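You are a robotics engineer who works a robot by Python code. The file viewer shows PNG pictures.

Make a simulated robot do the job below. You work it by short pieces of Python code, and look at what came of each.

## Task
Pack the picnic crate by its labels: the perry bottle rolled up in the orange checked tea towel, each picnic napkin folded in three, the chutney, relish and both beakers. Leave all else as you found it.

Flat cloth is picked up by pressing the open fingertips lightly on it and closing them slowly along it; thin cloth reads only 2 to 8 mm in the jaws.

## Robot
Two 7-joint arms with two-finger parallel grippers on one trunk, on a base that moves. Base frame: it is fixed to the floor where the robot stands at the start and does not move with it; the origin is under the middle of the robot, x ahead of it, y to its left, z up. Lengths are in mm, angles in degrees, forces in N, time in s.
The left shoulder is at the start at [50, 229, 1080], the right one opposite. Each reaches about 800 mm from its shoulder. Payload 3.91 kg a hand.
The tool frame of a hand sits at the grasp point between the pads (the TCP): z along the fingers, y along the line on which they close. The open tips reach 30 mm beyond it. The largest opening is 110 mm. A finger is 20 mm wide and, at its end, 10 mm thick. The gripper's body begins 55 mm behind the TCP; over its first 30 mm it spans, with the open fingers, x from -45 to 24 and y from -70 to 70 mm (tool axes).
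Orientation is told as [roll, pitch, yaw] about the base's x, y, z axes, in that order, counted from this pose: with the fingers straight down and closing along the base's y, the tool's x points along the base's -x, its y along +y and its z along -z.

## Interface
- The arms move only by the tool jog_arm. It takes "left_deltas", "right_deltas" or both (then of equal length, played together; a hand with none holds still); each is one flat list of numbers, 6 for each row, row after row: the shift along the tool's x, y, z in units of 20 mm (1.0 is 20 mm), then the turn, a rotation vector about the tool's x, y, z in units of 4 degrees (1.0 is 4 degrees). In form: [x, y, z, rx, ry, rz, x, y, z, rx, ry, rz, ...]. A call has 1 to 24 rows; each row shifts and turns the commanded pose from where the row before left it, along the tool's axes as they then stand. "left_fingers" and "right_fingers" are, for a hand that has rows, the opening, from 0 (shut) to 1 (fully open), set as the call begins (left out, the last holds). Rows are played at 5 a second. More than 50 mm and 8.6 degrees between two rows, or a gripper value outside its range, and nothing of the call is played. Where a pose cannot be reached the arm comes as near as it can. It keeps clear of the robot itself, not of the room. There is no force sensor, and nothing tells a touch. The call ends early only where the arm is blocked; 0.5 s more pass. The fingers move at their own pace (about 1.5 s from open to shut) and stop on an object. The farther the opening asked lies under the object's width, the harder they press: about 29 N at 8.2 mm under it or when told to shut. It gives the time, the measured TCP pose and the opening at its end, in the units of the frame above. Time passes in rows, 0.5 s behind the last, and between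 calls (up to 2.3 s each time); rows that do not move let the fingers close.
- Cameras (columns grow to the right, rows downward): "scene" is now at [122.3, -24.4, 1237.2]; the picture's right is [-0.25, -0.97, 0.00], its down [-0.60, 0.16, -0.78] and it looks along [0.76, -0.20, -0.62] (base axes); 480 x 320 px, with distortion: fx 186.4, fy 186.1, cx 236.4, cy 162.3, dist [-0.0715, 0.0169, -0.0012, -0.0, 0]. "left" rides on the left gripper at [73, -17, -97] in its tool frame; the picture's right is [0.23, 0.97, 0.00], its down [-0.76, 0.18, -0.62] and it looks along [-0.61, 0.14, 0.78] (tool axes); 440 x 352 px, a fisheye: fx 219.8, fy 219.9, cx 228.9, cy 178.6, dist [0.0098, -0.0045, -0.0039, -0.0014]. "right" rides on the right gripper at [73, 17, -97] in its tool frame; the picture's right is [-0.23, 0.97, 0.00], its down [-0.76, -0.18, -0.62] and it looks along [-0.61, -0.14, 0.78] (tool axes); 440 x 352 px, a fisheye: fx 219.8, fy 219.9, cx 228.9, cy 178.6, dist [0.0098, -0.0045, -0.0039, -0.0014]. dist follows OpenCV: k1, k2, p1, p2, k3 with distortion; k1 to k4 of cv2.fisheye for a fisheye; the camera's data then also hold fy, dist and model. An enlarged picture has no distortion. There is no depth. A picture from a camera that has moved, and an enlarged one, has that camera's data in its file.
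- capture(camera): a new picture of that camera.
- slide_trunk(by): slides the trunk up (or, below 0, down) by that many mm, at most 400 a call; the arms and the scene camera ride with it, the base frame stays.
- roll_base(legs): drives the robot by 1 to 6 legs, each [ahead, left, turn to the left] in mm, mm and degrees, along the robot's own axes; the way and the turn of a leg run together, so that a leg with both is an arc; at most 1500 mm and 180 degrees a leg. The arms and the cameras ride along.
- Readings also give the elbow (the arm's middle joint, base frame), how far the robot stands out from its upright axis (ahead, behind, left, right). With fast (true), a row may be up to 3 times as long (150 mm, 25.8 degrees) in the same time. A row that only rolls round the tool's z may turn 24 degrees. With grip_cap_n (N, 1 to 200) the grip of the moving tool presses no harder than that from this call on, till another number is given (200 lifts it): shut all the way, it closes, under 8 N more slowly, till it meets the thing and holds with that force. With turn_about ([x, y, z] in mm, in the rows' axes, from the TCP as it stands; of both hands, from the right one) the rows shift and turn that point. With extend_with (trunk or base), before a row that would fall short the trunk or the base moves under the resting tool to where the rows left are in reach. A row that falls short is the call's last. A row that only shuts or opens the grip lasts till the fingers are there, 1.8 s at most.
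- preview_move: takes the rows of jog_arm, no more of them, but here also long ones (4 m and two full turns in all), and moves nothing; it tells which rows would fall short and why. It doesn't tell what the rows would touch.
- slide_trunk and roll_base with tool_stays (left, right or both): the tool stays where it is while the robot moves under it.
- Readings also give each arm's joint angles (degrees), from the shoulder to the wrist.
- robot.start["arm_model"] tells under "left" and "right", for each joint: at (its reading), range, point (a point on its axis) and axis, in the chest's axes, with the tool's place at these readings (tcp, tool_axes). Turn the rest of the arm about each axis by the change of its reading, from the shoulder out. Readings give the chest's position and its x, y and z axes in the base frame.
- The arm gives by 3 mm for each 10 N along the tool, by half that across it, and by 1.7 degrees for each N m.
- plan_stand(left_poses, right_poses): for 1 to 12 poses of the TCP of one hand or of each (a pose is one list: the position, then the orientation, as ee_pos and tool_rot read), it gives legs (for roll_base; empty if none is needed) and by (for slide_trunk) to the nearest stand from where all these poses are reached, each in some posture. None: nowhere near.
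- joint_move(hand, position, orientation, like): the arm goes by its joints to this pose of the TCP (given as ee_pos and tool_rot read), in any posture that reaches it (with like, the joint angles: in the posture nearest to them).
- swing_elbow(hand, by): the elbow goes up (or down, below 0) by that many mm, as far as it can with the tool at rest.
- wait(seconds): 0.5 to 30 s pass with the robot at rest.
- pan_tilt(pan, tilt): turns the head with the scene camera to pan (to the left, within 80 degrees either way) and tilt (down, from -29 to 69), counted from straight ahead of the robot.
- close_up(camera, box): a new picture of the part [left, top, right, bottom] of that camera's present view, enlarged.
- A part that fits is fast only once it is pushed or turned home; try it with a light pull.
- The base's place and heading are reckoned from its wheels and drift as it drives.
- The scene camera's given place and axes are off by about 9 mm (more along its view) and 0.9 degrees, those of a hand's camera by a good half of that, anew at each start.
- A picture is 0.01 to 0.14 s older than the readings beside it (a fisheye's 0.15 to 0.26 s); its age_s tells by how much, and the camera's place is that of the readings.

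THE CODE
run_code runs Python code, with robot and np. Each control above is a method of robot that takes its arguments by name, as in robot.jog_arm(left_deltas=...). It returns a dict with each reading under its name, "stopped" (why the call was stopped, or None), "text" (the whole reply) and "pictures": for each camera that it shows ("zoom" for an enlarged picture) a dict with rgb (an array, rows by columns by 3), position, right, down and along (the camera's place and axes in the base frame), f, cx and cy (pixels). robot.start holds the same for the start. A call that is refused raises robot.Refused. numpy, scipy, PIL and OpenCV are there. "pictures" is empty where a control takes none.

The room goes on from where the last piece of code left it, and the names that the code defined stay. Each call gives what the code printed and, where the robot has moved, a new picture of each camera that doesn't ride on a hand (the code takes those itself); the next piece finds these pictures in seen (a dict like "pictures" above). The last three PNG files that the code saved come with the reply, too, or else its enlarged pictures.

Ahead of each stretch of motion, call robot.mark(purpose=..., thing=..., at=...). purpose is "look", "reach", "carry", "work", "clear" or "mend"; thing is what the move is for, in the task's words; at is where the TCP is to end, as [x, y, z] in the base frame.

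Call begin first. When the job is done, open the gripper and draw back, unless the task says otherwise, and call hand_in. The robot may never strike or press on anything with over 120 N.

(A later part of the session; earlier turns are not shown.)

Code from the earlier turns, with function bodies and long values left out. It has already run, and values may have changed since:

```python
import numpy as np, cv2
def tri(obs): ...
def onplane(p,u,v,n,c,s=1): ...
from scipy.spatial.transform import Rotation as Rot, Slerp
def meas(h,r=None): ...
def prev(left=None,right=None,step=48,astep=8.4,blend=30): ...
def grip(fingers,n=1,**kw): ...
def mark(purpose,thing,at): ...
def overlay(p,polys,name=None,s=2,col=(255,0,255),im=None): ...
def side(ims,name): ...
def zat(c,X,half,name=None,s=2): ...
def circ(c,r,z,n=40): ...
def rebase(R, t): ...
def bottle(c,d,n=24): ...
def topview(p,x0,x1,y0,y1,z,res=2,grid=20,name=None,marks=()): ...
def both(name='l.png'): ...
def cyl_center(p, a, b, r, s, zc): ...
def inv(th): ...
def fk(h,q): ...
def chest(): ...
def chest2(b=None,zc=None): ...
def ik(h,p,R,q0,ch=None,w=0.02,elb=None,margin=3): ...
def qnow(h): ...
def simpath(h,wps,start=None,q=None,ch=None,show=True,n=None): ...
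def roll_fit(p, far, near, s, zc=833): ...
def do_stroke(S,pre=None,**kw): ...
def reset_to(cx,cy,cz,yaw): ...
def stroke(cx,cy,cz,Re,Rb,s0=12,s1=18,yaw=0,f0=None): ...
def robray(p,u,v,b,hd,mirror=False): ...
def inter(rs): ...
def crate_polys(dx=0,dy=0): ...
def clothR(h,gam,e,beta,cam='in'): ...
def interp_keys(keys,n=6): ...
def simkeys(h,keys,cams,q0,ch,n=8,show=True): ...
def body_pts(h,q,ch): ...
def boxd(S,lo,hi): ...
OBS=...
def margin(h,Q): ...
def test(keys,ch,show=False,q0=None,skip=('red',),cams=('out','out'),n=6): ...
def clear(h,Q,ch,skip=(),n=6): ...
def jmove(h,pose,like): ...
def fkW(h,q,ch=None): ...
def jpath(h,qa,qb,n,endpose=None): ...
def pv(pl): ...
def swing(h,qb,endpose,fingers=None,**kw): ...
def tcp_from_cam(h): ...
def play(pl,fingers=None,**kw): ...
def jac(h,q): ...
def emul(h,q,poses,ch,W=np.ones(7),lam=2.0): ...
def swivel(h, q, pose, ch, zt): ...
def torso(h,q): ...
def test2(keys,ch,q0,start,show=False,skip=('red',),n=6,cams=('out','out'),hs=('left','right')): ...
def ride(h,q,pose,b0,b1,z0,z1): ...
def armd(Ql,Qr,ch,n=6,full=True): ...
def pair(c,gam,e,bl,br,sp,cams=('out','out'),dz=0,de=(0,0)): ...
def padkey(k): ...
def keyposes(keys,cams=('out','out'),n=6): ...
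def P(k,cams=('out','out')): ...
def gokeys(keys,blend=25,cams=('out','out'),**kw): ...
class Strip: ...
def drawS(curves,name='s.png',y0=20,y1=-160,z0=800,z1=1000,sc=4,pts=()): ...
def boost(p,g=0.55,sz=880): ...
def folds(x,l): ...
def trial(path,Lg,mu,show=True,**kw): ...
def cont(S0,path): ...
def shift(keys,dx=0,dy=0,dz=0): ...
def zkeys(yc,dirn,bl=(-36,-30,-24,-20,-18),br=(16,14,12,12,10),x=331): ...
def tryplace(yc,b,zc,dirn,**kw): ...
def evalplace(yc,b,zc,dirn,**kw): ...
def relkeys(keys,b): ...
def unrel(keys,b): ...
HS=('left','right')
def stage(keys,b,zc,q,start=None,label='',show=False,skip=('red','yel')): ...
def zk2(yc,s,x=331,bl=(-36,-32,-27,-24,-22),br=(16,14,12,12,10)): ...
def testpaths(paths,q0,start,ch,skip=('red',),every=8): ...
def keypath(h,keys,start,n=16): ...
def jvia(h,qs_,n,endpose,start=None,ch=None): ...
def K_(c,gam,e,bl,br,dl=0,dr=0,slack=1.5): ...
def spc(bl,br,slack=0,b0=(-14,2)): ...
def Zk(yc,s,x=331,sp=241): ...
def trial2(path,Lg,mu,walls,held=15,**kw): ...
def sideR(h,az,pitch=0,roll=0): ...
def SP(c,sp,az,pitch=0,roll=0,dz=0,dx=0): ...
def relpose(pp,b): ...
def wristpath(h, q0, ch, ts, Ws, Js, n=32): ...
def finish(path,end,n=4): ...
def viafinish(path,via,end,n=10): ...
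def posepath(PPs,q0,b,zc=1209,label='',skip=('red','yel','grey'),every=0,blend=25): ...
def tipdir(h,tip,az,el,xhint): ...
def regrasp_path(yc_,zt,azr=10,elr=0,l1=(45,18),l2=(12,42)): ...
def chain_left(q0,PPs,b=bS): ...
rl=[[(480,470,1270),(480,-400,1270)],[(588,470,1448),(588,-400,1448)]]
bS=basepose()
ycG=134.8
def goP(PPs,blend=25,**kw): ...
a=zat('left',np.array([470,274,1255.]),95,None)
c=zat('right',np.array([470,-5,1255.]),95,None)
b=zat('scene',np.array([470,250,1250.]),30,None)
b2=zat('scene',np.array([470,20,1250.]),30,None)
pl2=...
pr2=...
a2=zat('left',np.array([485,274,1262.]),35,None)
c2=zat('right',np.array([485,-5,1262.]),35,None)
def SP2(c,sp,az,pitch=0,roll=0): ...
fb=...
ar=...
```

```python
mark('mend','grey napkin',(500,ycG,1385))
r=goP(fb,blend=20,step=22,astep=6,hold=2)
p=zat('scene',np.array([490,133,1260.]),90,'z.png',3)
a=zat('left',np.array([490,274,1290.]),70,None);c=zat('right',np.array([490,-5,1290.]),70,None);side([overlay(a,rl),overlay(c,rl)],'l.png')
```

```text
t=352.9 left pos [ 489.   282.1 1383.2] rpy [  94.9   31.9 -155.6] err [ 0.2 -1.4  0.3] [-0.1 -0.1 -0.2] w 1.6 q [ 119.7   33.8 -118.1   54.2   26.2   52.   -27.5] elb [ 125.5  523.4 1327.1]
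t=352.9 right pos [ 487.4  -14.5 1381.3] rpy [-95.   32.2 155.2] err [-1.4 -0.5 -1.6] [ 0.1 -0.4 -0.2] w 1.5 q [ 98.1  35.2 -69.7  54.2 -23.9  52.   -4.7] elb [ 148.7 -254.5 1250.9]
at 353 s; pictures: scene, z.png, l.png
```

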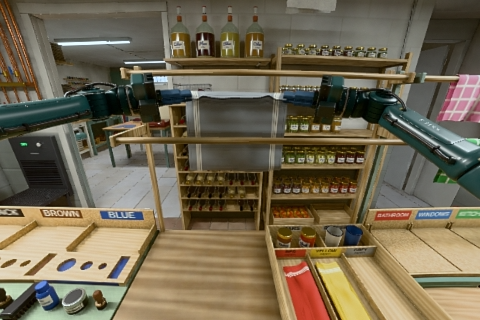

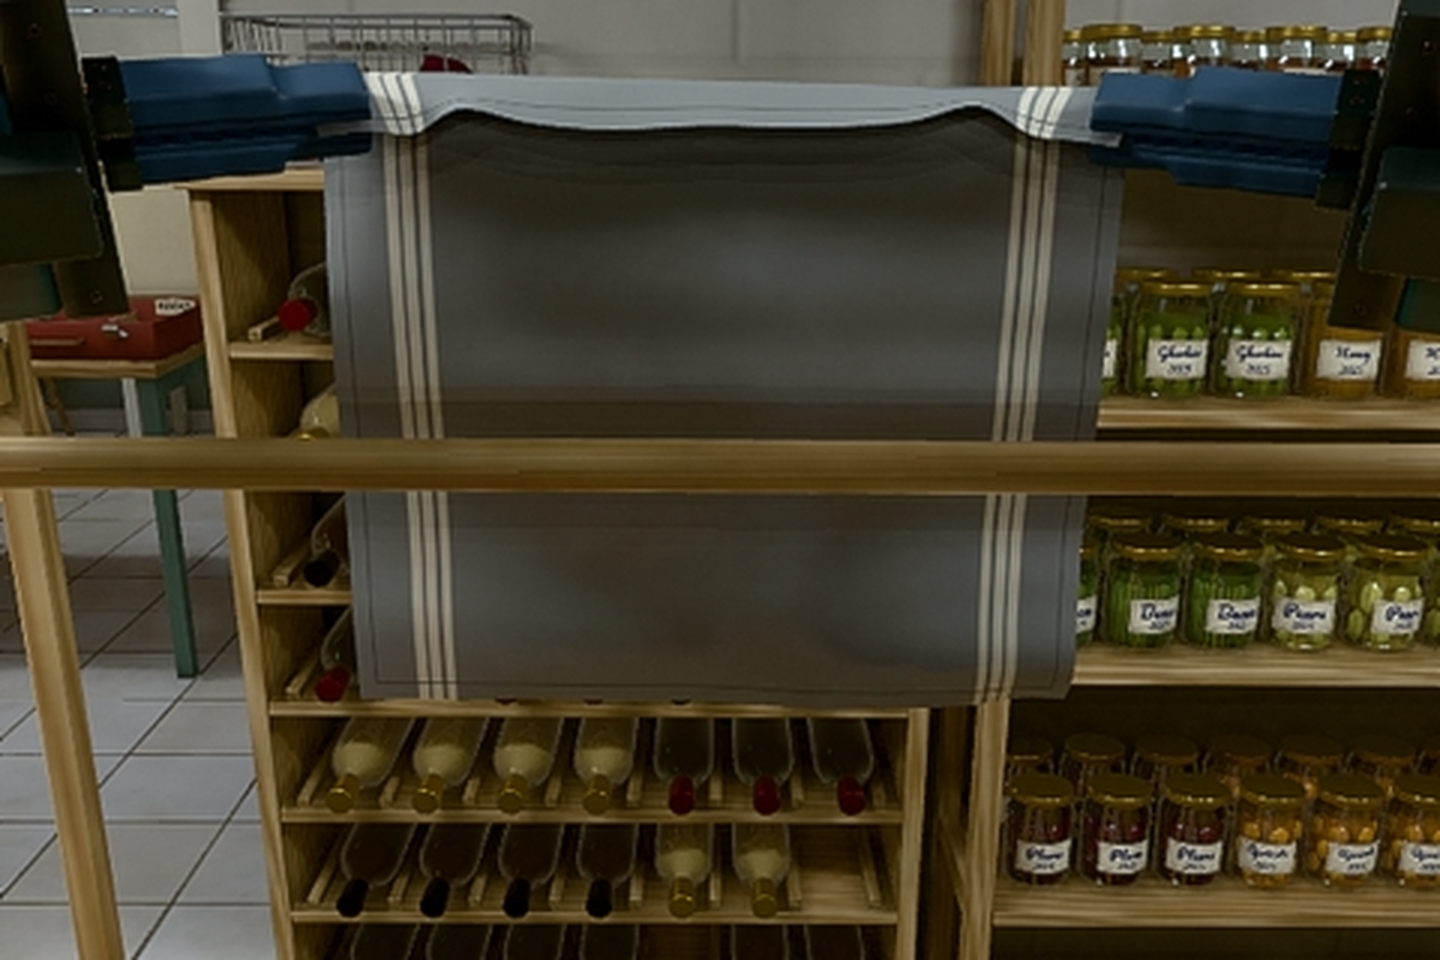

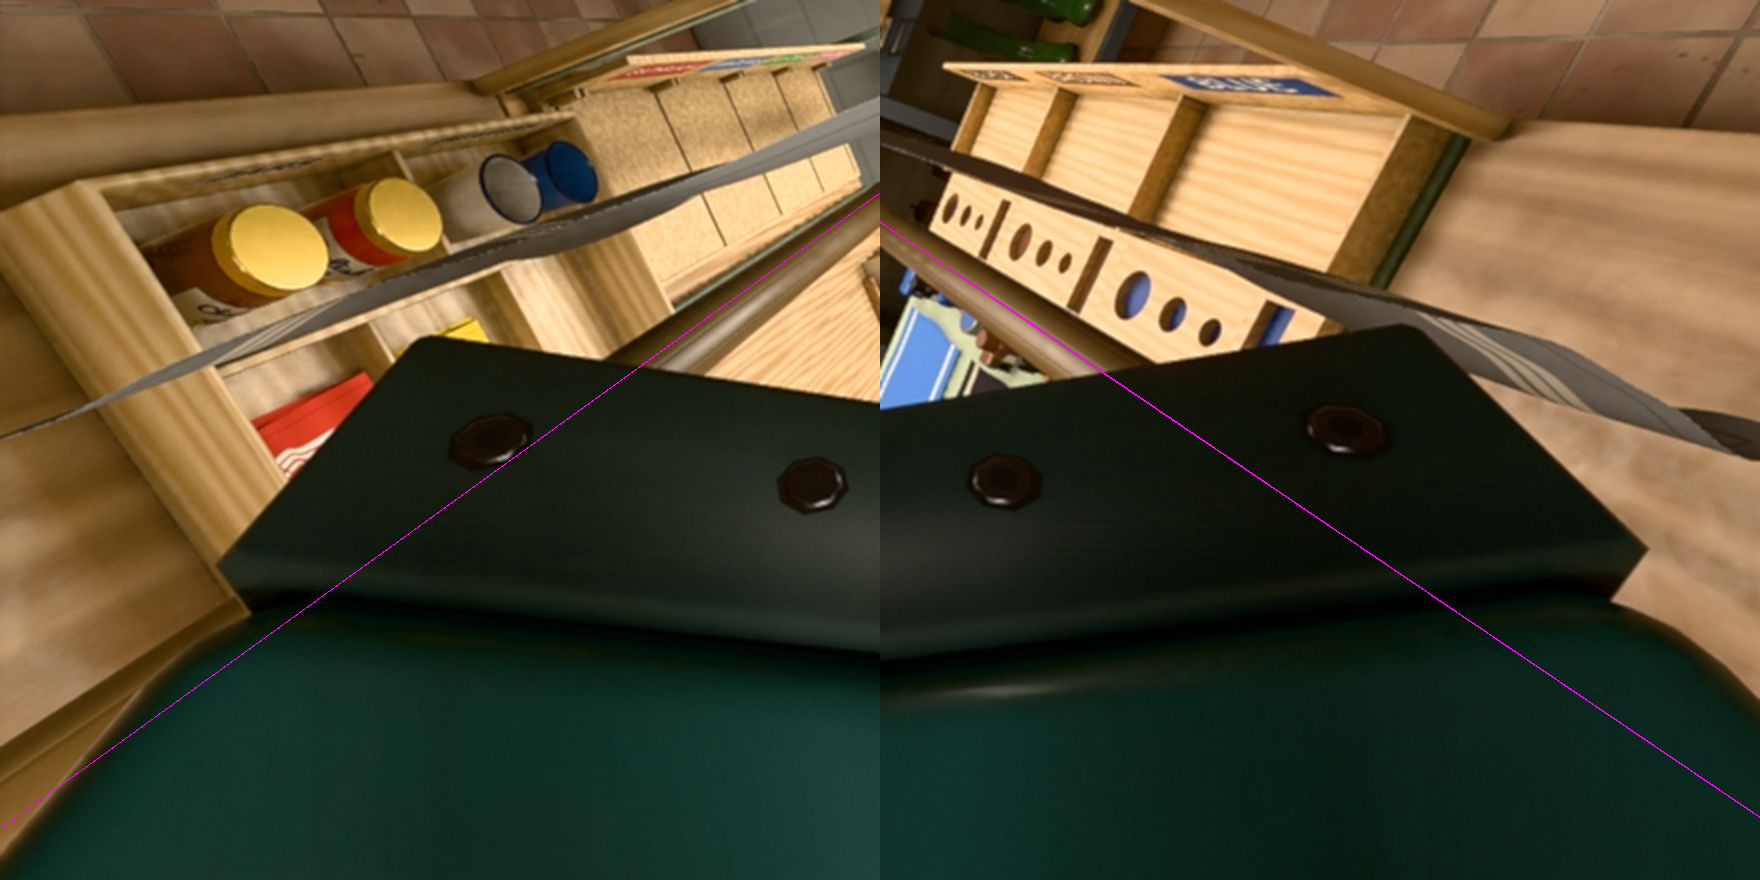

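```python
mark('carry','grey napkin',(460,ycG,1157))
r=goP(ar,blend=25,step=22,astep=6,hold=2)
p=zat('scene',np.array([470,133,1210.]),72,'z.png',3)
both()
```

```text
t=357.3 left pos [ 448.   283.3 1155.7] rpy [  72.6   89.9 -173.3] err [ 0.2  0.1 -1.3] [-0.   0.1  0.1] w 1.6 q [  91.7   49.9 -101.5   80.7   16.4   36.5 -106.7] elb [ 106.5  591.5 1206.6]
code39:7: UserWarning: Gimbal lock detected. Setting third angle to zero since it is not possible to uniquely determine all angles.
  if not quiet: status(tuple(paths))
t=357.3 right pos [ 448.1  -14.8 1156.4] rpy [114.3  90.    0. ] err [ 0.3 -1.2 -0.6] [-0.   0.  -0.3] w 1.5 q [ 64.9  46.5 -58.9  79.8 -29.8  39.7 -76.4] elb [  99.5 -305.7 1117.7]
at 358 s; pictures: scene, z.png, l.png
```

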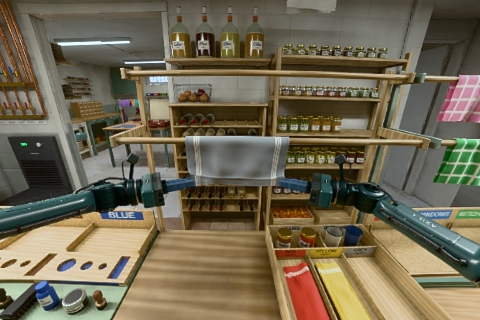

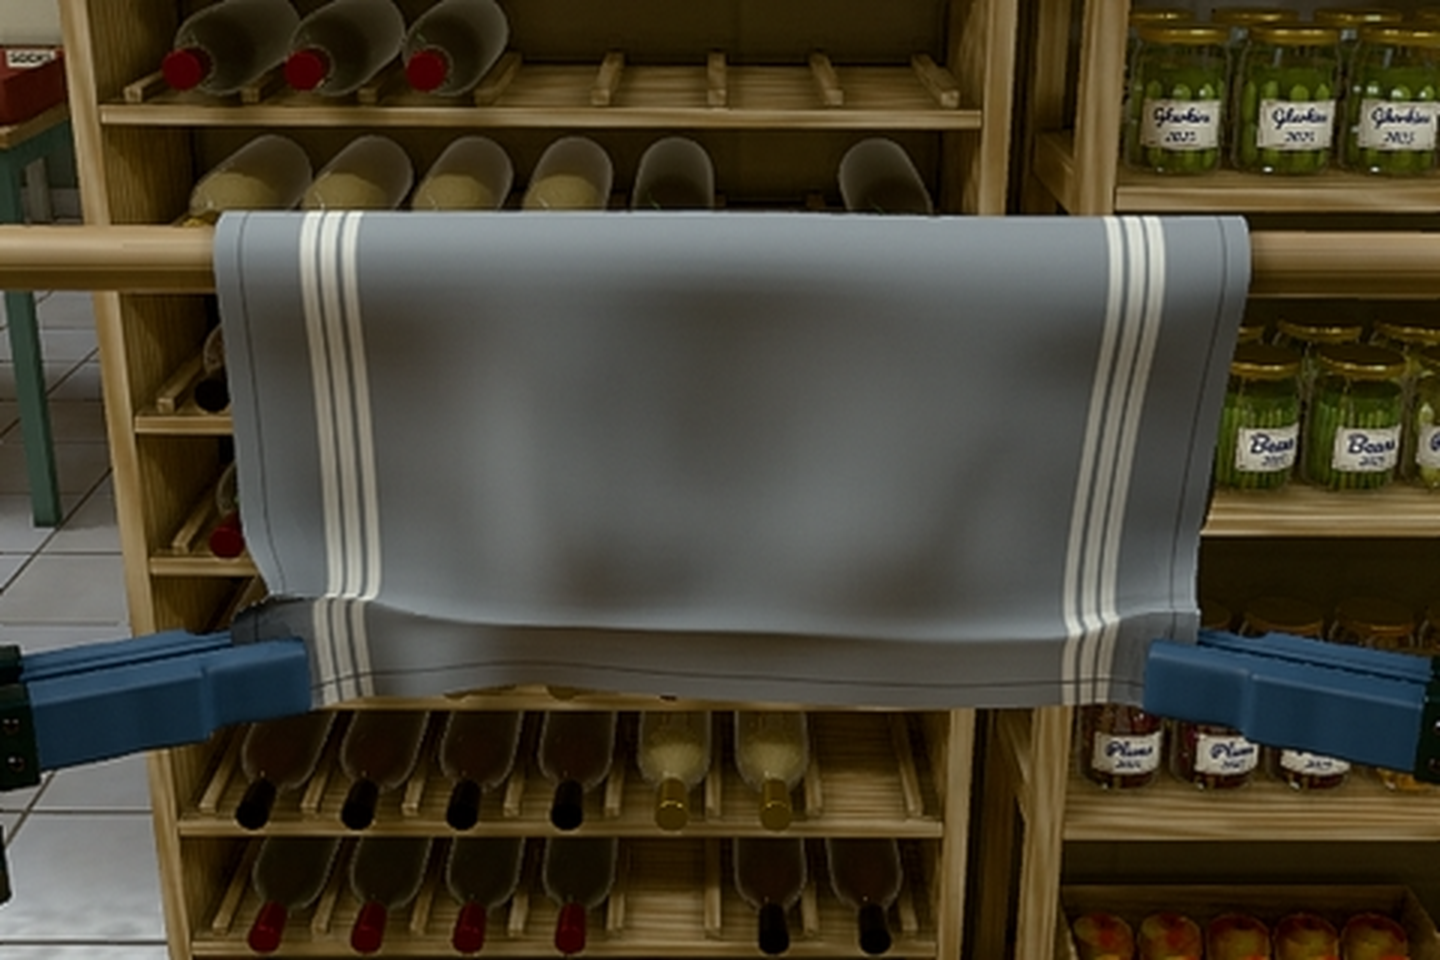

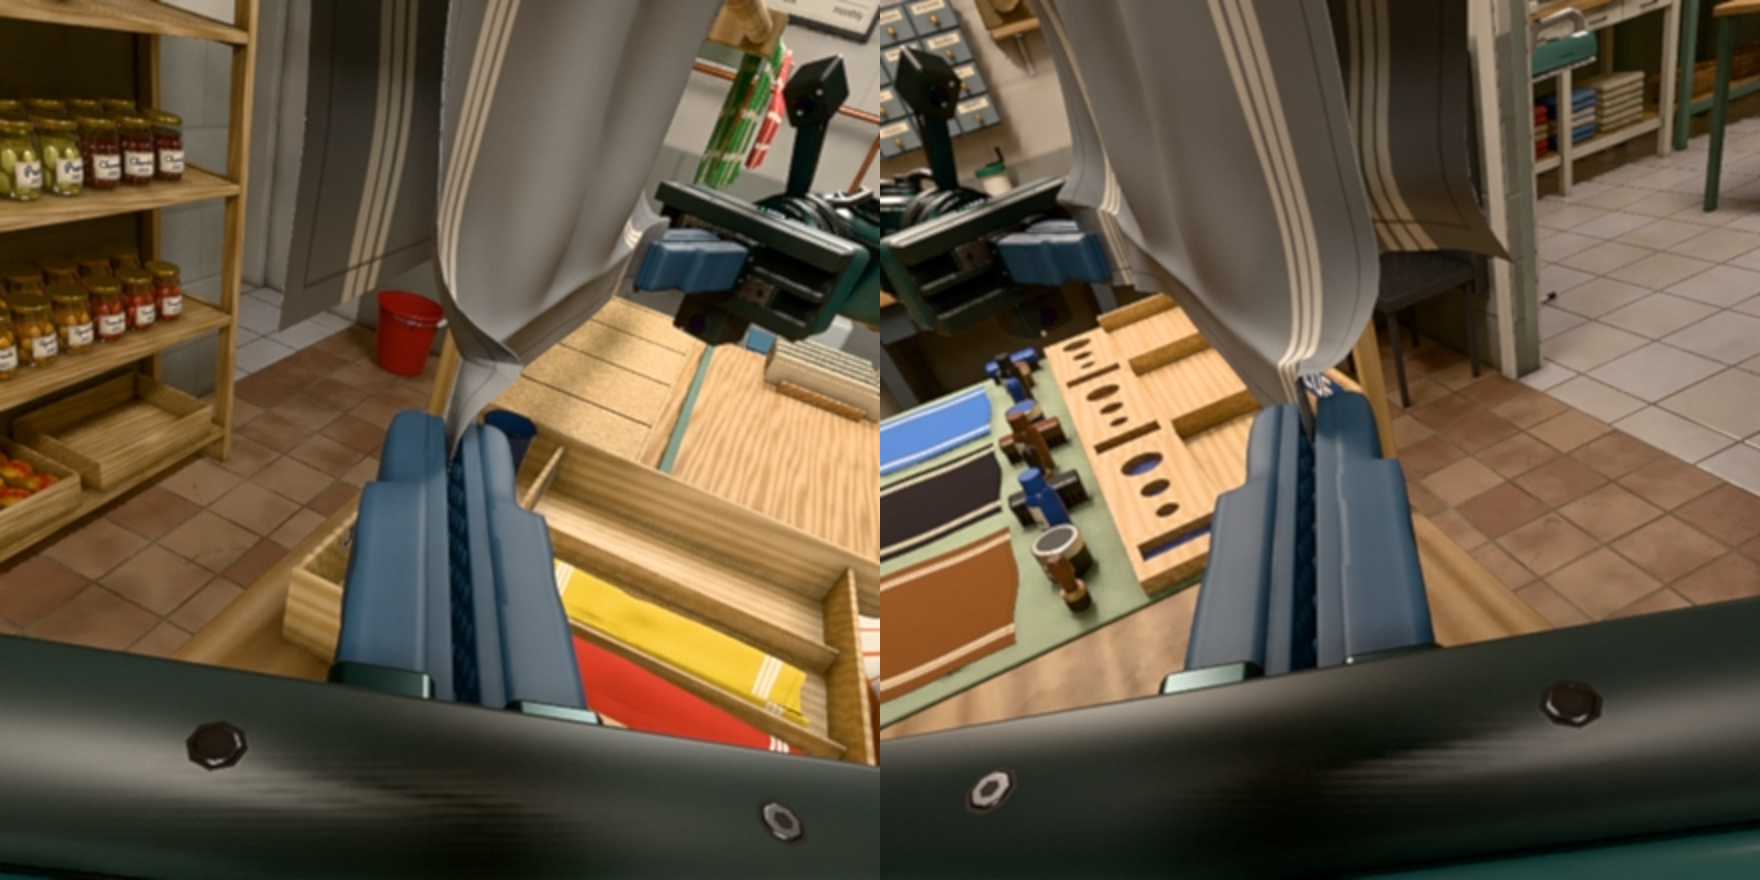

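```python
pd=[SP2((448,ycG,1141),243,68,0,35)]
q2=posepath(pd+pd,{h:qnow(h) for h in HS},bS,label='down')
mark('work','grey napkin',(448,ycG,1141))
r=goP(pd,step=10,astep=6,hold=2)
p=zat('scene',np.array([470,133,1200.]),72,'z.png',3)
both()
```

```text
-- down
left err 0.0 jump 2.0 torso 140 [ 76.  73.  38.  62. 140.  75.  67.] {'rail': (29, 0.2, 13)}
   end [  94.   50. -109.   82.   24.   40.  -80.]
right err 0.0 jump 2.0 torso 135 [104.  70.  82.  63. 135.  75.  97.] {'rail': (28, 0.5, 13)}
   end [ 66.  49. -65.  81. -20.  40. -50.]
arms (232, 0.0, (10, 10))
t=359.7 left pos [ 438.7  284.5 1140.7] rpy [  89.8   55.2 -158.2] err [ 1.9  0.3 -0.3] [ 0.2 -0.1 -0. ] w 1.6 q [  95.9   49.7 -110.5   81.4   24.9   40.1  -78.8] elb [ 103.7  589.8 1219.2]
t=359.7 right pos [ 436.8  -14.9 1140.8] rpy [-90.2  55.  157.7] err [ 0.  -0.4 -0.2] [ 0.1 -0.  -0.1] w 1.5 q [ 66.3  48.7 -64.7  80.8 -21.3  40.2 -48.5] elb [  91.3 -311.6 1125.9]
at 360 s; pictures: scene, z.png, l.png
```

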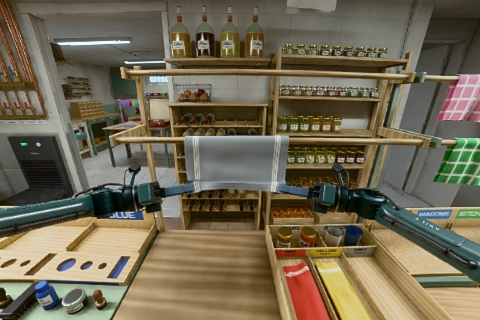

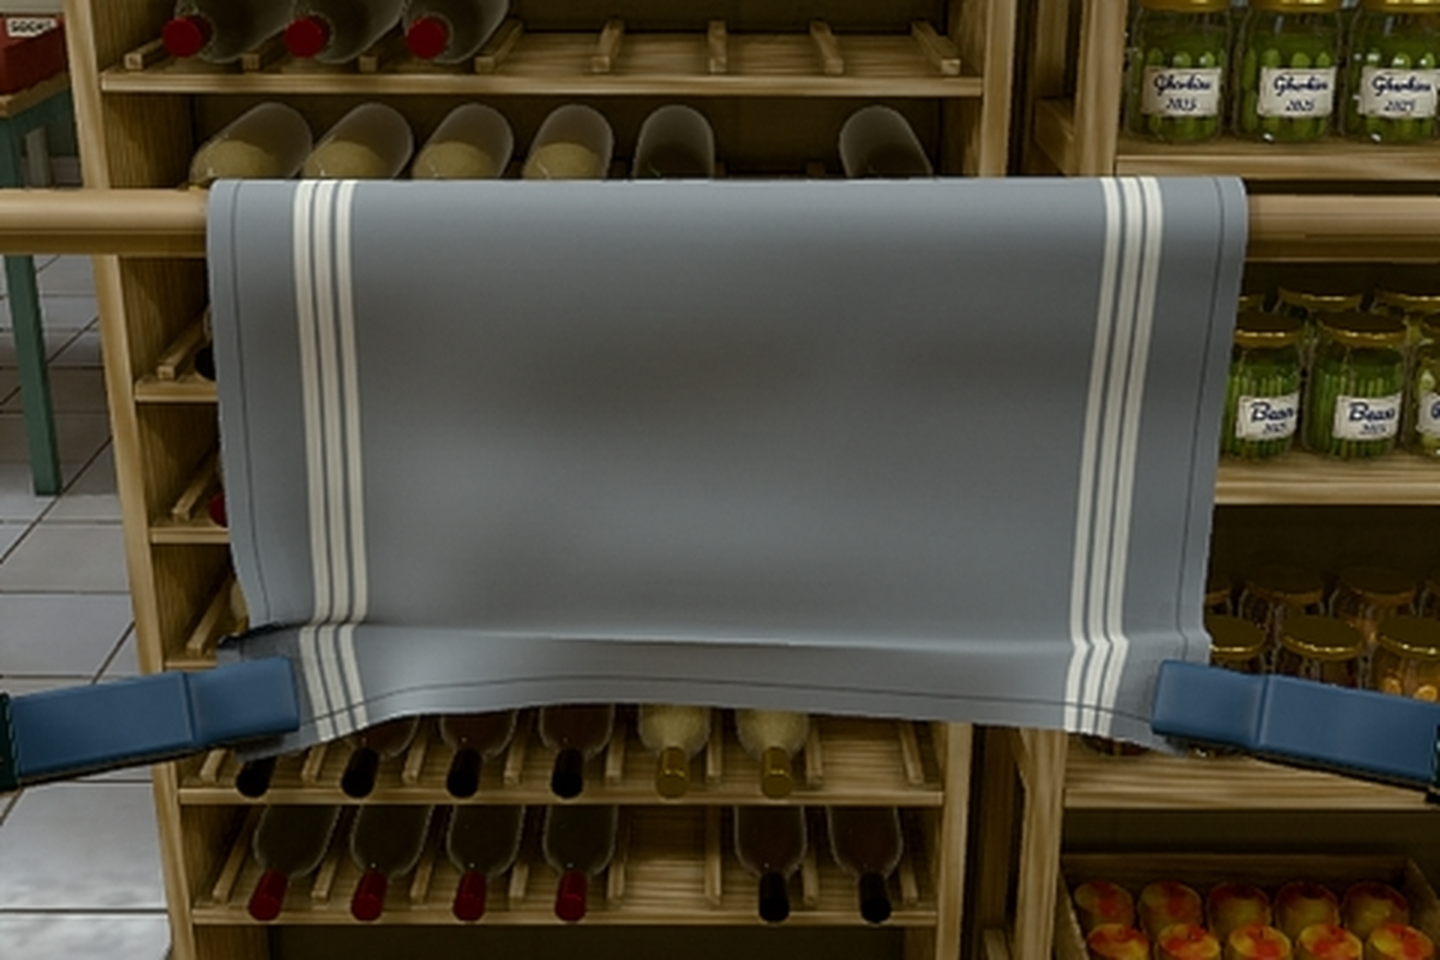

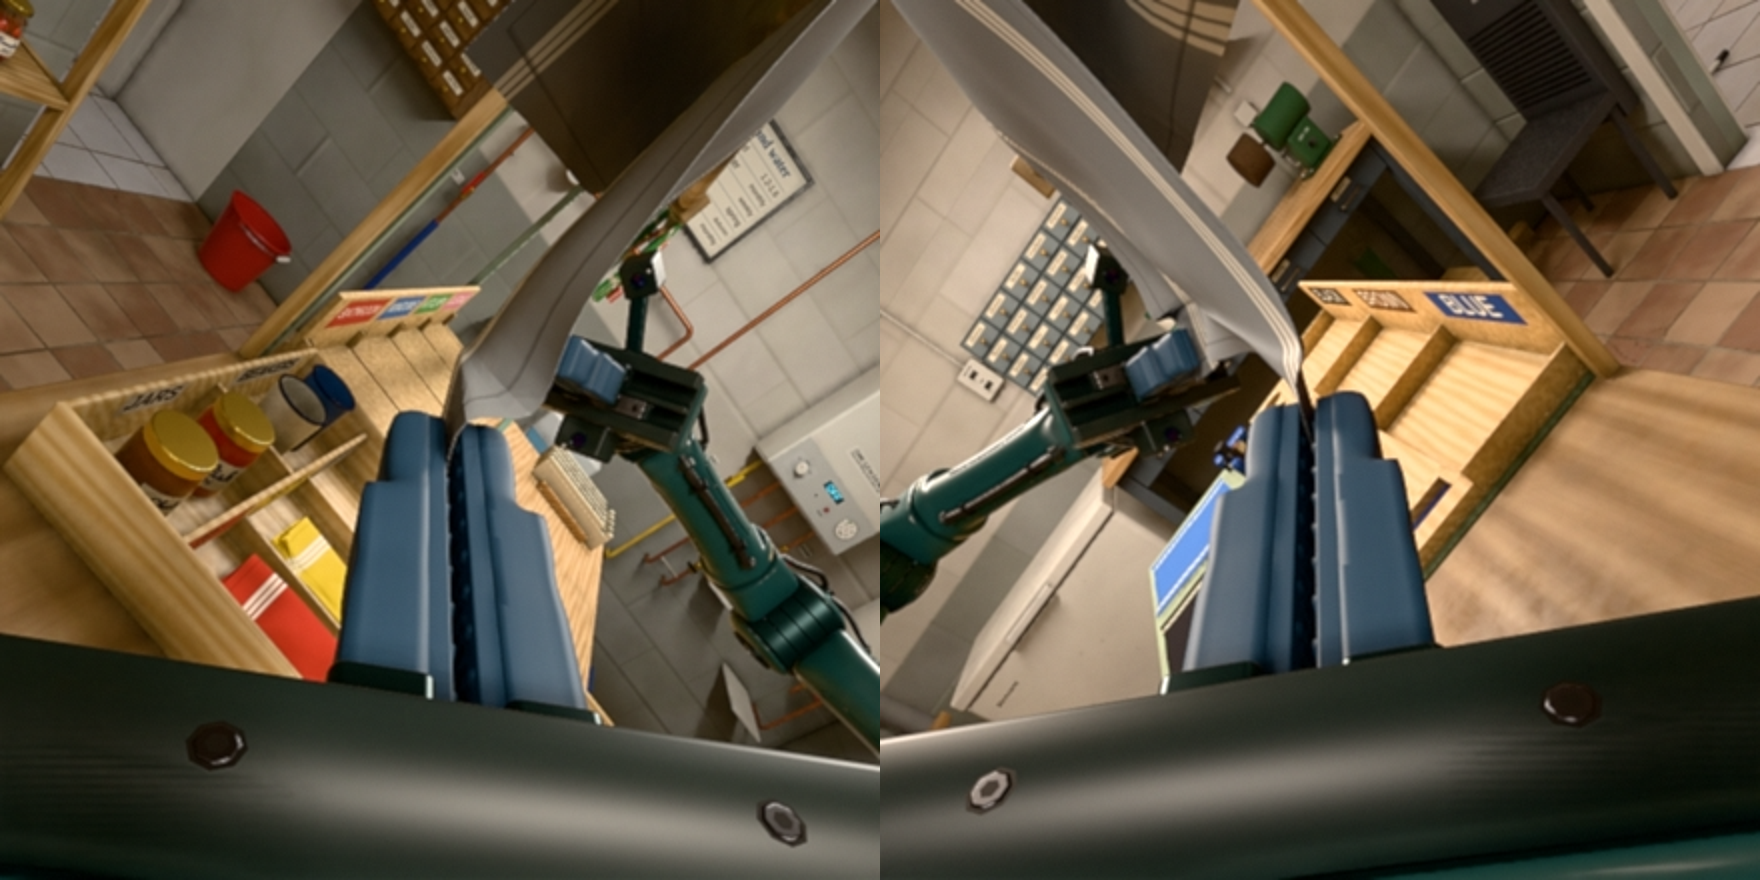

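```python
def regrasp_path(yc_,zt,azr=10,elr=0,l1=(42,8),l2=(15,28),e=46):
    out1=SP2((432,yc_,zt-4),312,64,0,14)
    w1={'left':tipdir('left',(422,yc_+163,zt-20),*l1,(0,0.4,1)),'right':tipdir('right',(422,yc_-168,zt-16),azr+15,elr-10,(0,0.3,1))}
    w2={'left':tipdir('left',(428,yc_+143,zt-36),*l2,(0,1,0.4)),'right':tipdir('right',(428,yc_-148,zt-34),azr-10,elr+15,(0,1,0.6))}
    return [out1,w1,w2,P(((446,yc_,zt-40),0,e,-14,2,243))]
qq={h:qnow(h) for h in HS}
for l1,l2 in (((42,8),(15,28)),((42,5),(16,24)),((41,3),(17,21))):
    Q,E=chain_left(qq['left'],regrasp_path(ycG,1143,l1=l1,l2=l2)+[P(((461,ycG,1143),0,46,-14,2,243))],bS)
    print(l1,l2,Q[-1].round(),'minq6',Q[:,5].min().round(),'margin',margin('left',Q).round(),'torso',int(min(torso('left',q) for q in Q)),'jump',np.abs(np.diff(Q,axis=0)).max().round())
for azr,elr in ((10,0),(14,3),(6,-3),(18,6)):
    q3=posepath(regrasp_path(ycG,1143,azr,elr)+[P(((461,ycG,1143),0,46,-14,2,243))],qq,bS,label='regrasp %d %d'%(azr,elr))
```

```text
(42, 8) (15, 28) [  29.   -0.  -32.   77.   58.   54. -146.] minq6 6.0 margin [74. 23. 37. 37. 95. 57.  4.] torso 20 jump 10.0
(42, 5) (16, 24) [  25.   -7.  -22.   77.   45.   48. -140.] minq6 -3.0 margin [ 74.  16.  37.  35. 112.  63.  20.] torso 2 jump 11.0
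(41, 3) (17, 21) [  24.  -12.  -16.   77.   34.   45. -134.] minq6 -8.0 margin [ 74.  11.  37.  33. 117.  66.  31.] torso -16 jump 11.0
-- regrasp 10 0
left err 0.0 jump 7.0 torso 19 [74. 22. 37. 37. 97. 57.  5.] {}
   end [  28.   -1.  -31.   77.   57.   54. -146.]
right err 0.0 jump 9.0 torso 99 [ 60.  51.  24.  23.  90.  26. 104.] {'wallL': (31, 15.8, 5)}
   end [  69.   29. -100.   83.  -72.  -85.   37.]
arms (101, 17.8, (5, 5))
-- regrasp 14 3
left err 0.0 jump 7.0 torso 19 [74. 22. 37. 37. 97. 57.  5.] {}
   end [  28.   -1.  -31.   77.   57.   54. -146.]
right err 0.0 jump 7.0 torso 98 [ 72.  52.  36.  25.  82.  33. 104.] {'wallL': (31, 15.8, 5)}
   end [ 61.  29. -89.  83. -79. -78.  35.]
arms (101, 17.8, (5, 5))
-- regrasp 6 -3
left err 0.0 jump 7.0 torso 19 [74. 22. 37. 37. 97. 57.  5.] {}
   end [  28.   -1.  -31.   77.   57.   54. -146.]
right err 0.0 jump 11.0 torso 98 [ 52.  50.  16.  22.  96.  21. 104.] {'wallL': (31, 15.8, 5)}
   end [  75.   27. -109.   83.  -66.  -91.   39.]
arms (101, 17.8, (5, 5))
-- regrasp 18 6
left err 0.0 jump 7.0 torso 19 [74. 22. 37. 37. 97. 57.  5.] {}
   end [  28.   -1.  -31.   77.   57.   54. -146.]
right err 0.0 jump 5.0 torso 91 [ 87.  50.  52.  28.  70.  44. 104.] {'wallL': (30, 15.8, 5)}
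   end [ 49.  27. -71.  83. -91. -68.  34.]
arms (101, 17.8, (5, 5))
at 360 s; pictures: none, as the robot has not moved
```

```python
def regrasp_path(yc_,zt,azr=13,elr=2,l1=(42,7),l2=(15,27),e=46):
    out1=SP2((432,yc_,zt-4),312,64,0,14)
    w1={'left':tipdir('left',(422,yc_+163,zt-20),*l1,(0.2,0.15,1)),'right':tipdir('right',(422,yc_-168,zt-16),azr+15,elr-10,(0,0.3,1))}
    w2={'left':tipdir('left',(428,yc_+143,zt-36),*l2,(0,1,0.9)),'right':tipdir('right',(428,yc_-148,zt-34),azr-10,elr+15,(0,1,0.6))}
    return [out1,w1,w2,P(((446,yc_,zt-40),0,e,-14,2,243))]
rp=regrasp_path(ycG,1143)
q3=posepath(rp,qq,bS,label='regrasp',every=8)
r_=prev(left=[(*p['left'],25) for p in rp],right=[(*p['right'],25) for p in rp])
```

```text
-- regrasp
left err 0.0 jump 7.0 torso 12 [ 74.  20.  37.  36. 109.  59.   4.] {}
    [  95.   52. -109.   83.   24.   39.  -84.] [ 435.  294. 1145.] [ 0.4 -0.9 -0. ]
    [  93.   56. -107.   87.   22.   37.  -95.] [ 424.  309. 1141.] [ 0.4 -0.9 -0. ]
    [  86.   61. -100.   94.   27.   28. -108.] [ 414.  317. 1134.] [ 0.5 -0.9  0. ]
    [  64.   63.  -76.  104.   45.   14. -135.] [ 405.  317. 1124.] [ 0.7 -0.7  0.1]
    [  26.   46.  -32.  108.   54.    1. -160.] [ 401.  308. 1113.] [ 0.8 -0.6  0.2]
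    [  13.   20.  -17.  107.   47.    1. -166.] [ 402.  293. 1100.] [ 0.8 -0.4  0.4]
    [  13.    9.  -21.   99.   48.   20. -162.] [ 409.  276. 1091.] [ 0.8 -0.1  0.6]
    [  20.    2.  -27.   84.   48.   45. -146.] [ 420.  258. 1085.] [0.7 0.1 0.7]
   end [  23.   -3.  -28.   75.   48.   56. -139.]
right err 0.0 jump 8.0 torso 97 [ 68.  51.  31.  25.  84.  30. 104.] {'wallL': (23, 15.8, 5)}
    [ 65.  50. -63.  83. -22.  39. -53.] [ 435.  -21. 1144.] [ 0.4  0.9 -0. ]
    [ 61.  54. -60.  86. -24.  38. -63.] [ 424.  -38. 1141.] [ 0.4  0.9 -0. ]
    [ 60.  60. -62.  98. -28.  22. -62.] [ 413.  -47. 1137.] [ 0.6  0.8 -0. ]
    [  92.   65. -104.  113.  -28.  -12.  -49.] [ 402.  -46. 1132.] [ 0.8  0.6 -0.1]
    [  89.   61. -106.  119.  -28.  -38.  -41.] [ 397.  -38. 1123.] [ 0.9  0.4 -0. ]
    [ 74.  51. -99. 116. -42. -63. -19.] [ 399.  -23. 1108.] [1.  0.2 0.2]
    [ 65.  42. -95. 106. -56. -74.   1.] [ 407.   -8. 1096.] [0.9 0.1 0.4]
    [ 61.  34. -95.  91. -73. -80.  26.] [ 419.    6. 1086.] [0.8 0.1 0.6]
   end [ 60.  28. -95.  81. -80. -85.  37.]
arms (101, 15.8, (5, 5))
every row is in reach
at 360 s; pictures: scene
```

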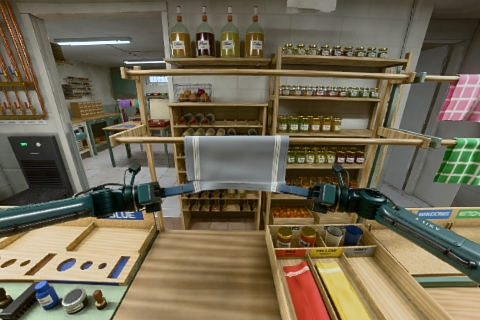

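```python
rp[2]['left']=tipdir('left',(428,ycG+143,1107),15,28,(0,0.45,1))
rp[1]['left']=tipdir('left',(422,ycG+163,1123),42,8,(0.2,0.05,1))
q3=posepath(rp,qq,bS,label='regrasp')
mark('clear','grey napkin',(432,ycG,1139))
r=grip({'left':30,'right':30},n=1)
mark('reach','grey napkin',(446,ycG,1103))
r=goP(rp,step=30,astep=7,hold=1)
p=zat('scene',np.array([470,133,1190.]),72,'z.png',3)
HL=np.array([467,274,1126.]);HR=np.array([467,-5,1126.])
hL=zat('left',HL,60);hR=zat('right',HR,60);side([overlay(hL,[HL]),overlay(hR,[HR])],'l.png')
```

```text
-- regrasp
left err 0.0 jump 7.0 torso 0 [ 74.  17.  37.  35. 110.  62.   2.] {}
   end [  22.   -6.  -23.   75.   41.   53. -135.]
right err 0.0 jump 8.0 torso 97 [ 68.  51.  31.  25.  84.  30. 104.] {'wallL': (23, 15.8, 5)}
   end [ 60.  28. -95.  81. -80. -85.  37.]
arms (101, 15.8, (5, 5))
t=360.5 left pos [ 438.6  284.5 1140.6] rpy [  89.8   55.2 -158.2] err [ 1.9  0.4 -0.4] [ 0.2 -0.1 -0. ] w 29.4 q [  95.9   49.7 -110.5   81.4   24.8   40.1  -78.9] elb [ 103.7  589.8 1219.2]
t=360.5 right pos [ 436.7  -15.1 1140.8] rpy [-90.2  55.  157.6] err [-0.  -0.5 -0.2] [ 0.1 -0.  -0.2] w 29.6 q [ 66.3  48.7 -64.7  80.8 -21.3  40.2 -48.5] elb [  91.3 -311.6 1125.9]
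t=367.2 left pos [ 426.2  249.6 1082.2] rpy [135.2 -10.1 -80.1] err [0.4 0.5 0.1] [-0.1 -0.1  0.1] w 29.4 q [  21.8   -7.7  -20.8   75.    38.9   51.5 -134.2] elb [ 21.6 317.  927.2]
t=367.2 right pos [ 424.8   11.2 1080.4] rpy [-136.     1.8   91.5] err [-0.4 -1.  -1. ] [-0.4 -0.   0.1] w 29.6 q [ 60.1  27.9 -94.5  80.4 -79.8 -84.   37.7] elb [ 130.5 -219.1 1060.5]
at 367 s; pictures: scene, z.png, l.png
```

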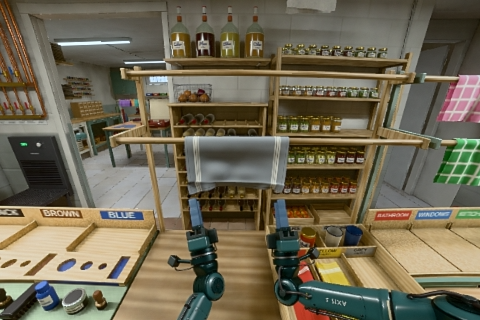

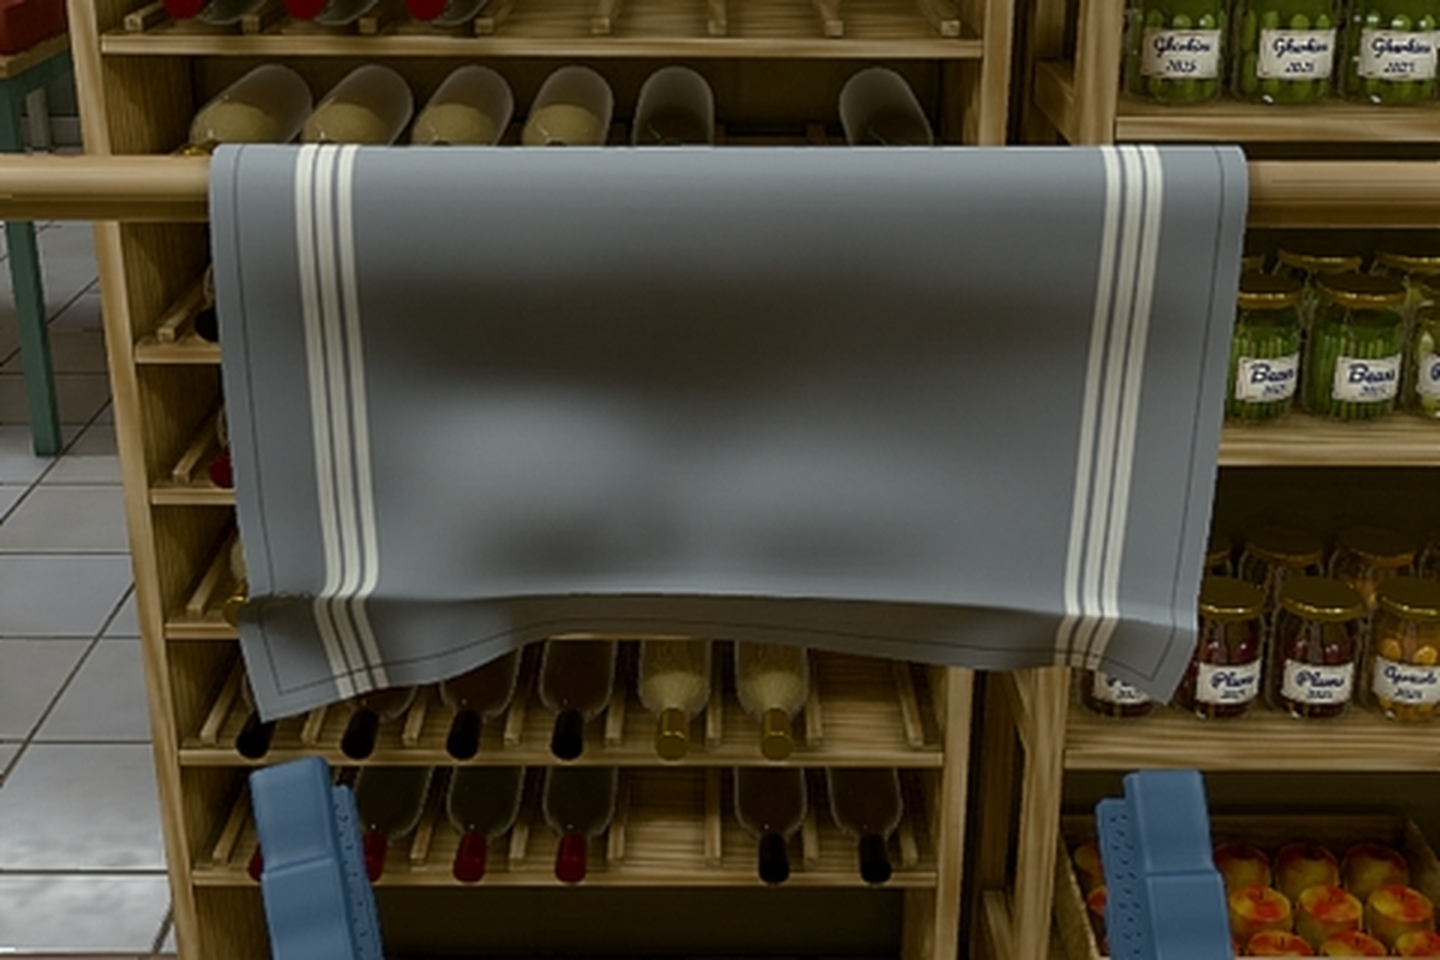

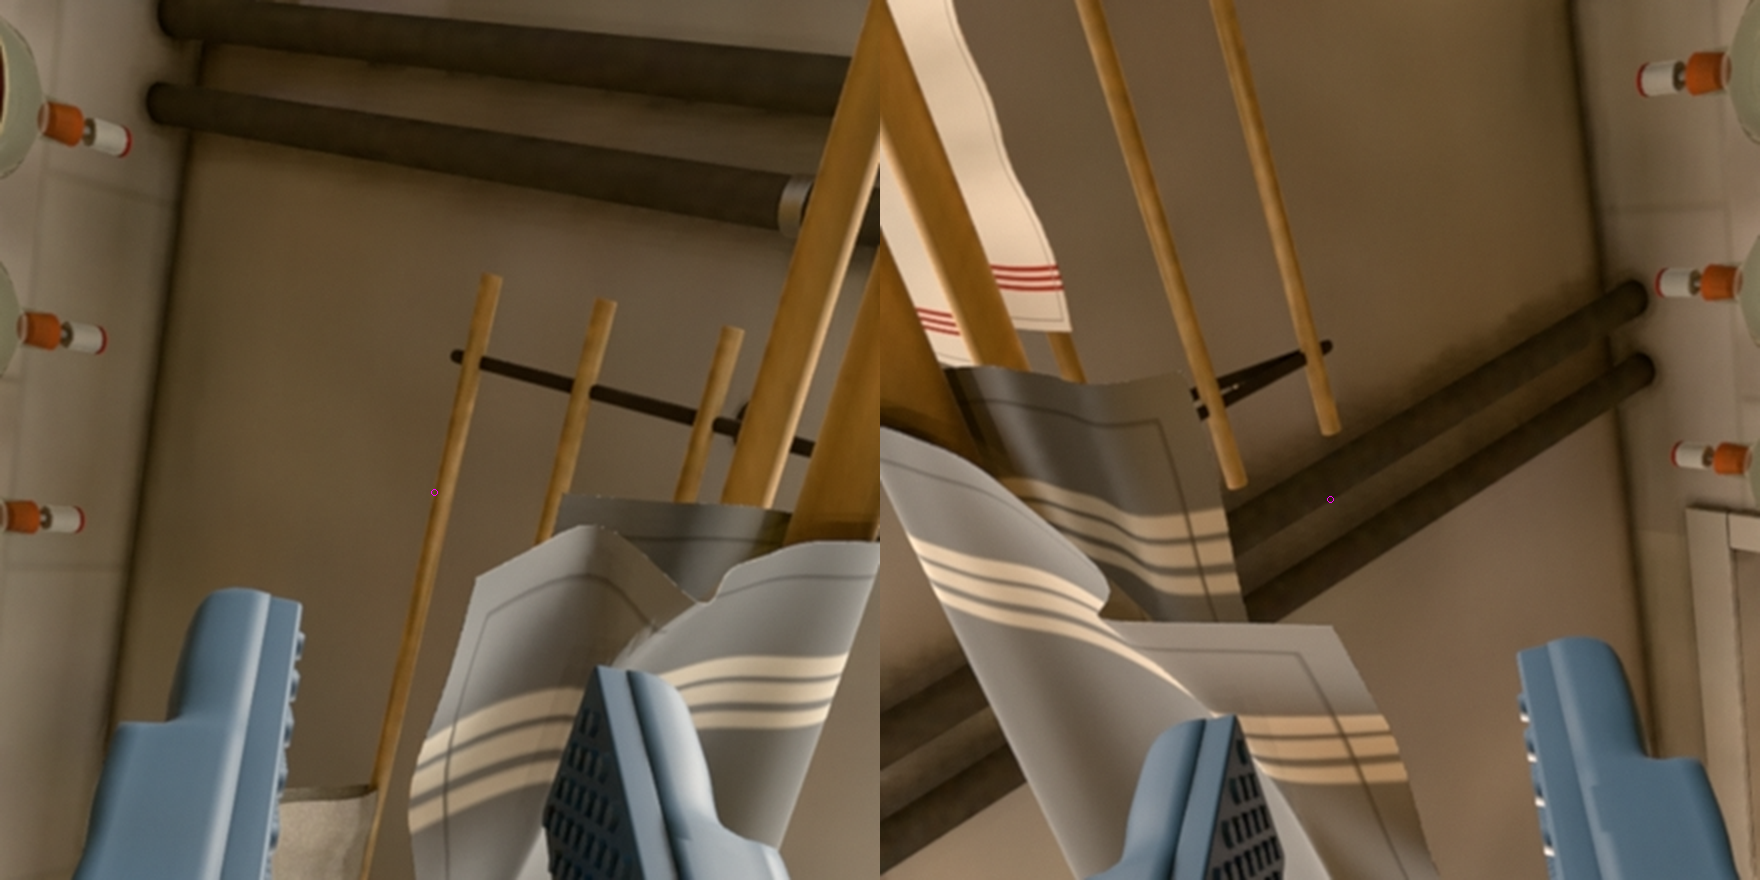

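```python
for n_,o in (('Lc',[(p,265,720,3),(hL,477,577,2)]),('Ls0',[(p,339,699,3),(hL,422,742,2)]),('Ls1',[(p,388,686,3),(hL,411,835,2)]),('Lcrease',[(p,240,612,3),(hL,600,527,2)]),('Lcrease2',[(p,252,597,3),(hL,700,602,2)]),
             ('Rc',[(p,1165,704,3),(hR,451,626,2)]),('Rs0',[(p,1098,668,3),(hR,504,715,2)]),('Rs1',[(p,1056,667,3),(hR,528,782,2)]),('Rcrease',[(p,1197,630,3),(hR,222,620,2)]),('Rs0crease',[(p,1119,620,3),(hR,335,712,2)])):
    X,e=tri(o); print(n_,X.round(1),e)
print('back',onplane(hL,563,494,[1,0,0],492,2).round(),onplane(hR,305,372,[1,0,0],495,2).round())
b=zat('scene',np.array([465,250,1140.]),20,None);b2=zat('scene',np.array([465,20,1140.]),20,None);side([boost(b),boost(b2)],'z.png')
```

```text
Lc [ 453.7  266.5 1119.9] [1.0, 1.0]
Ls0 [ 458.6  244.7 1123.9] [0.0, 0.0]
Ls1 [ 459.6  230.6 1127.6] [0.2, 0.2]
Lcrease [ 459.   272.  1151.9] [0.9, 0.9]
Lcrease2 [ 446.9  265.1 1162.7] [1.1, 1.1]
Rc [ 458.4    5.3 1121.7] [1.5, 1.5]
Rs0 [ 467.4   24.1 1128.1] [2.1, 2.1]
Rs1 [ 468.5   36.  1127.9] [1.9, 1.9]
Rcrease [ 444.7    2.9 1152.8] [2.1, 2.1]
Rs0crease [ 455.    22.2 1150.5] [2.0, 2.0]
back [ 492.  271. 1192.] [ 495.   -6. 1192.]
at 367 s; pictures: z.png
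```

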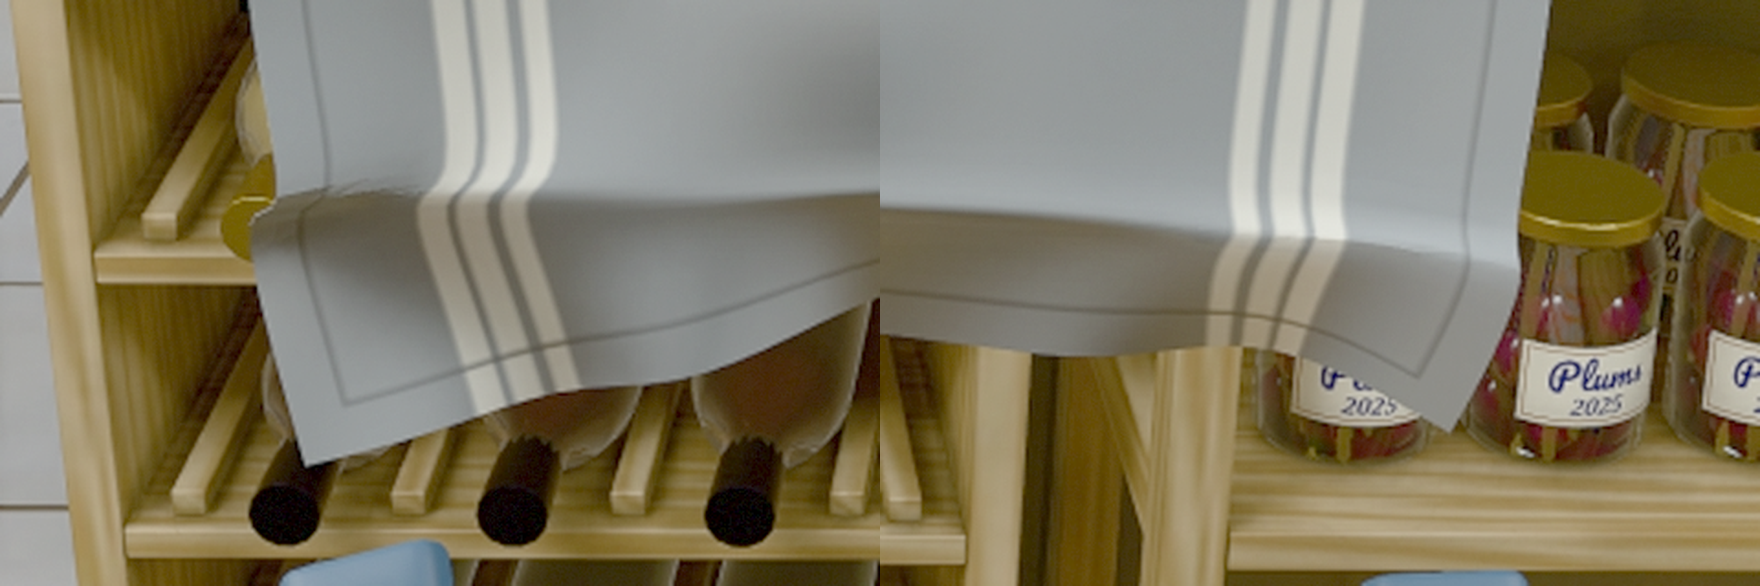

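```python
gG=((459.5,134.5,1143.5),1.8,55,-14,2,230,0,0,-3)
ak=[((460,134.5,1118),1.8,50,-14,2,230,0,0,-3),gG]
pullG=[K_((380,150,1165),-3,43,-3,6,slack=0.5),K_((290,175,1160),-9,30,13,12,slack=0.5)]
flipG=relkeys([K_((535,40,1155),-15,0,21,24),K_((545,35,1148),-19,-33,17,26),K_((525,35,1143),-32,-60,-2,24,0,-4),K_((520,60,1143),-56,-78,-23,20,0,-12),K_((525,70,1145),-80,-88,-34,14,2,-14)],bS)
q4=stage(ak+pullG+flipG,bS,1209,{h:qnow(h) for h in HS},start={h:meas(h) for h in HS},label='grasp+pull+flip',show=True,skip=('red','yel','grey'))
mark('reach','grey napkin',(459.5,134.5,1143.5))
r=gokeys(ak,step=12,astep=4,blend=8,hold=1)
both()
tl,tr=[meas(h)[0]+30*meas(h)[1][:,2] for h in HS]; print(tl.round(1),tr.round(1),np.linalg.norm(tl-tr))
p=zat('scene',np.array([460,133,1150.]),66,'z.png',3)
```

```text
-- grasp+pull+flip
left err 0 jump 12 torso -2 margin [ 60.  14.  97.  12. 109.   2.  33.] {'rail': (-1, 7.8, 13)}
     0 [  26.   -9.  -22.   68.   37.   58. -132.] [ 45. 311. 944.]
     1 [  30.   -9.  -22.   66.   36.   61. -130.] [ 60. 313. 953.]
     2 [   9.    0.  -19.  106.   43.   25. -139.] [-38. 362. 906.]
     3 [  -6.   18.   -9.  132.   55.   -3. -132.] [-117.  461.  913.]
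     4 [  22.   15.   -0.  119.   53.  -54. -110.] [ 23. 449. 939.]
     5 [ 46.  19.  -9. 108.  49. -90. -86.] [ 118.  464. 1018.]
     6 [  67.   16.  -26.   90.   45. -112.  -84.] [ 176.  444. 1107.]
     7 [  78.   13.  -43.   76.   40. -112. -106.] [ 195.  421. 1162.]
     8 [  80.   12.  -50.   76.   39. -102. -126.] [ 198.  415. 1170.]
right err 0 jump 9 torso 55 margin [87. 29. 51.  8. 79.  2. 94.] {'wallL': (30, 0.0, 5)}
     0 [ 62.  25. -94.  74. -82. -84.  43.] [ 146. -205. 1071.]
     1 [ 64.  24. -94.  72. -85. -86.  44.] [ 152. -200. 1078.]
     2 [ 62.  37. -94. 108. -74. -84.  17.] [ 121. -261. 1085.]
     3 [ 56.  35. -96. 133. -67. -93. -10.] [ 111. -254. 1060.]
     4 [ 64.  37. -77. 134. -16. -84. -12.] [ 129. -260. 1099.]
     5 [ 69.  32. -58. 129.  28. -95. -12.] [ 151. -239. 1122.]
     6 [  75.   23.  -50.  119.   56. -113.   10.] [ 178. -197. 1147.]
     7 [  81.   15.  -53.  110.   75. -113.   50.] [ 194. -156. 1176.]
     8 [  82.    6.  -53.  103.   75. -113.   78.] [ 201. -108. 1175.]
  arms (41, 8.0, (3, 23))
t=368.9 left pos [ 440.6  241.7 1118.3] rpy [144.2 -11.4 -80. ] err [1.2 0.1 0.1] [ 0.  -0.   0.1] w 29.4 q [  30.2   -8.7  -21.5   65.8   35.2   60.3 -130.1] elb [ 60.2 310.3 951. ]
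t=368.9 right pos [ 444.6   17.3 1120.9] rpy [-145.     1.7   93. ] err [-1.4 -0.7  0.5] [-0.1 -0.   0.1] w 29.6 q [ 63.7  24.1 -93.2  71.9 -84.8 -84.7  44. ] elb [ 146.4 -200.8 1076.5]
[ 457.1  249.5 1142.2] [ 461.7   18.9 1145.5] 230.64064904938877
at 369 s; pictures: scene, l.png, z.png
```

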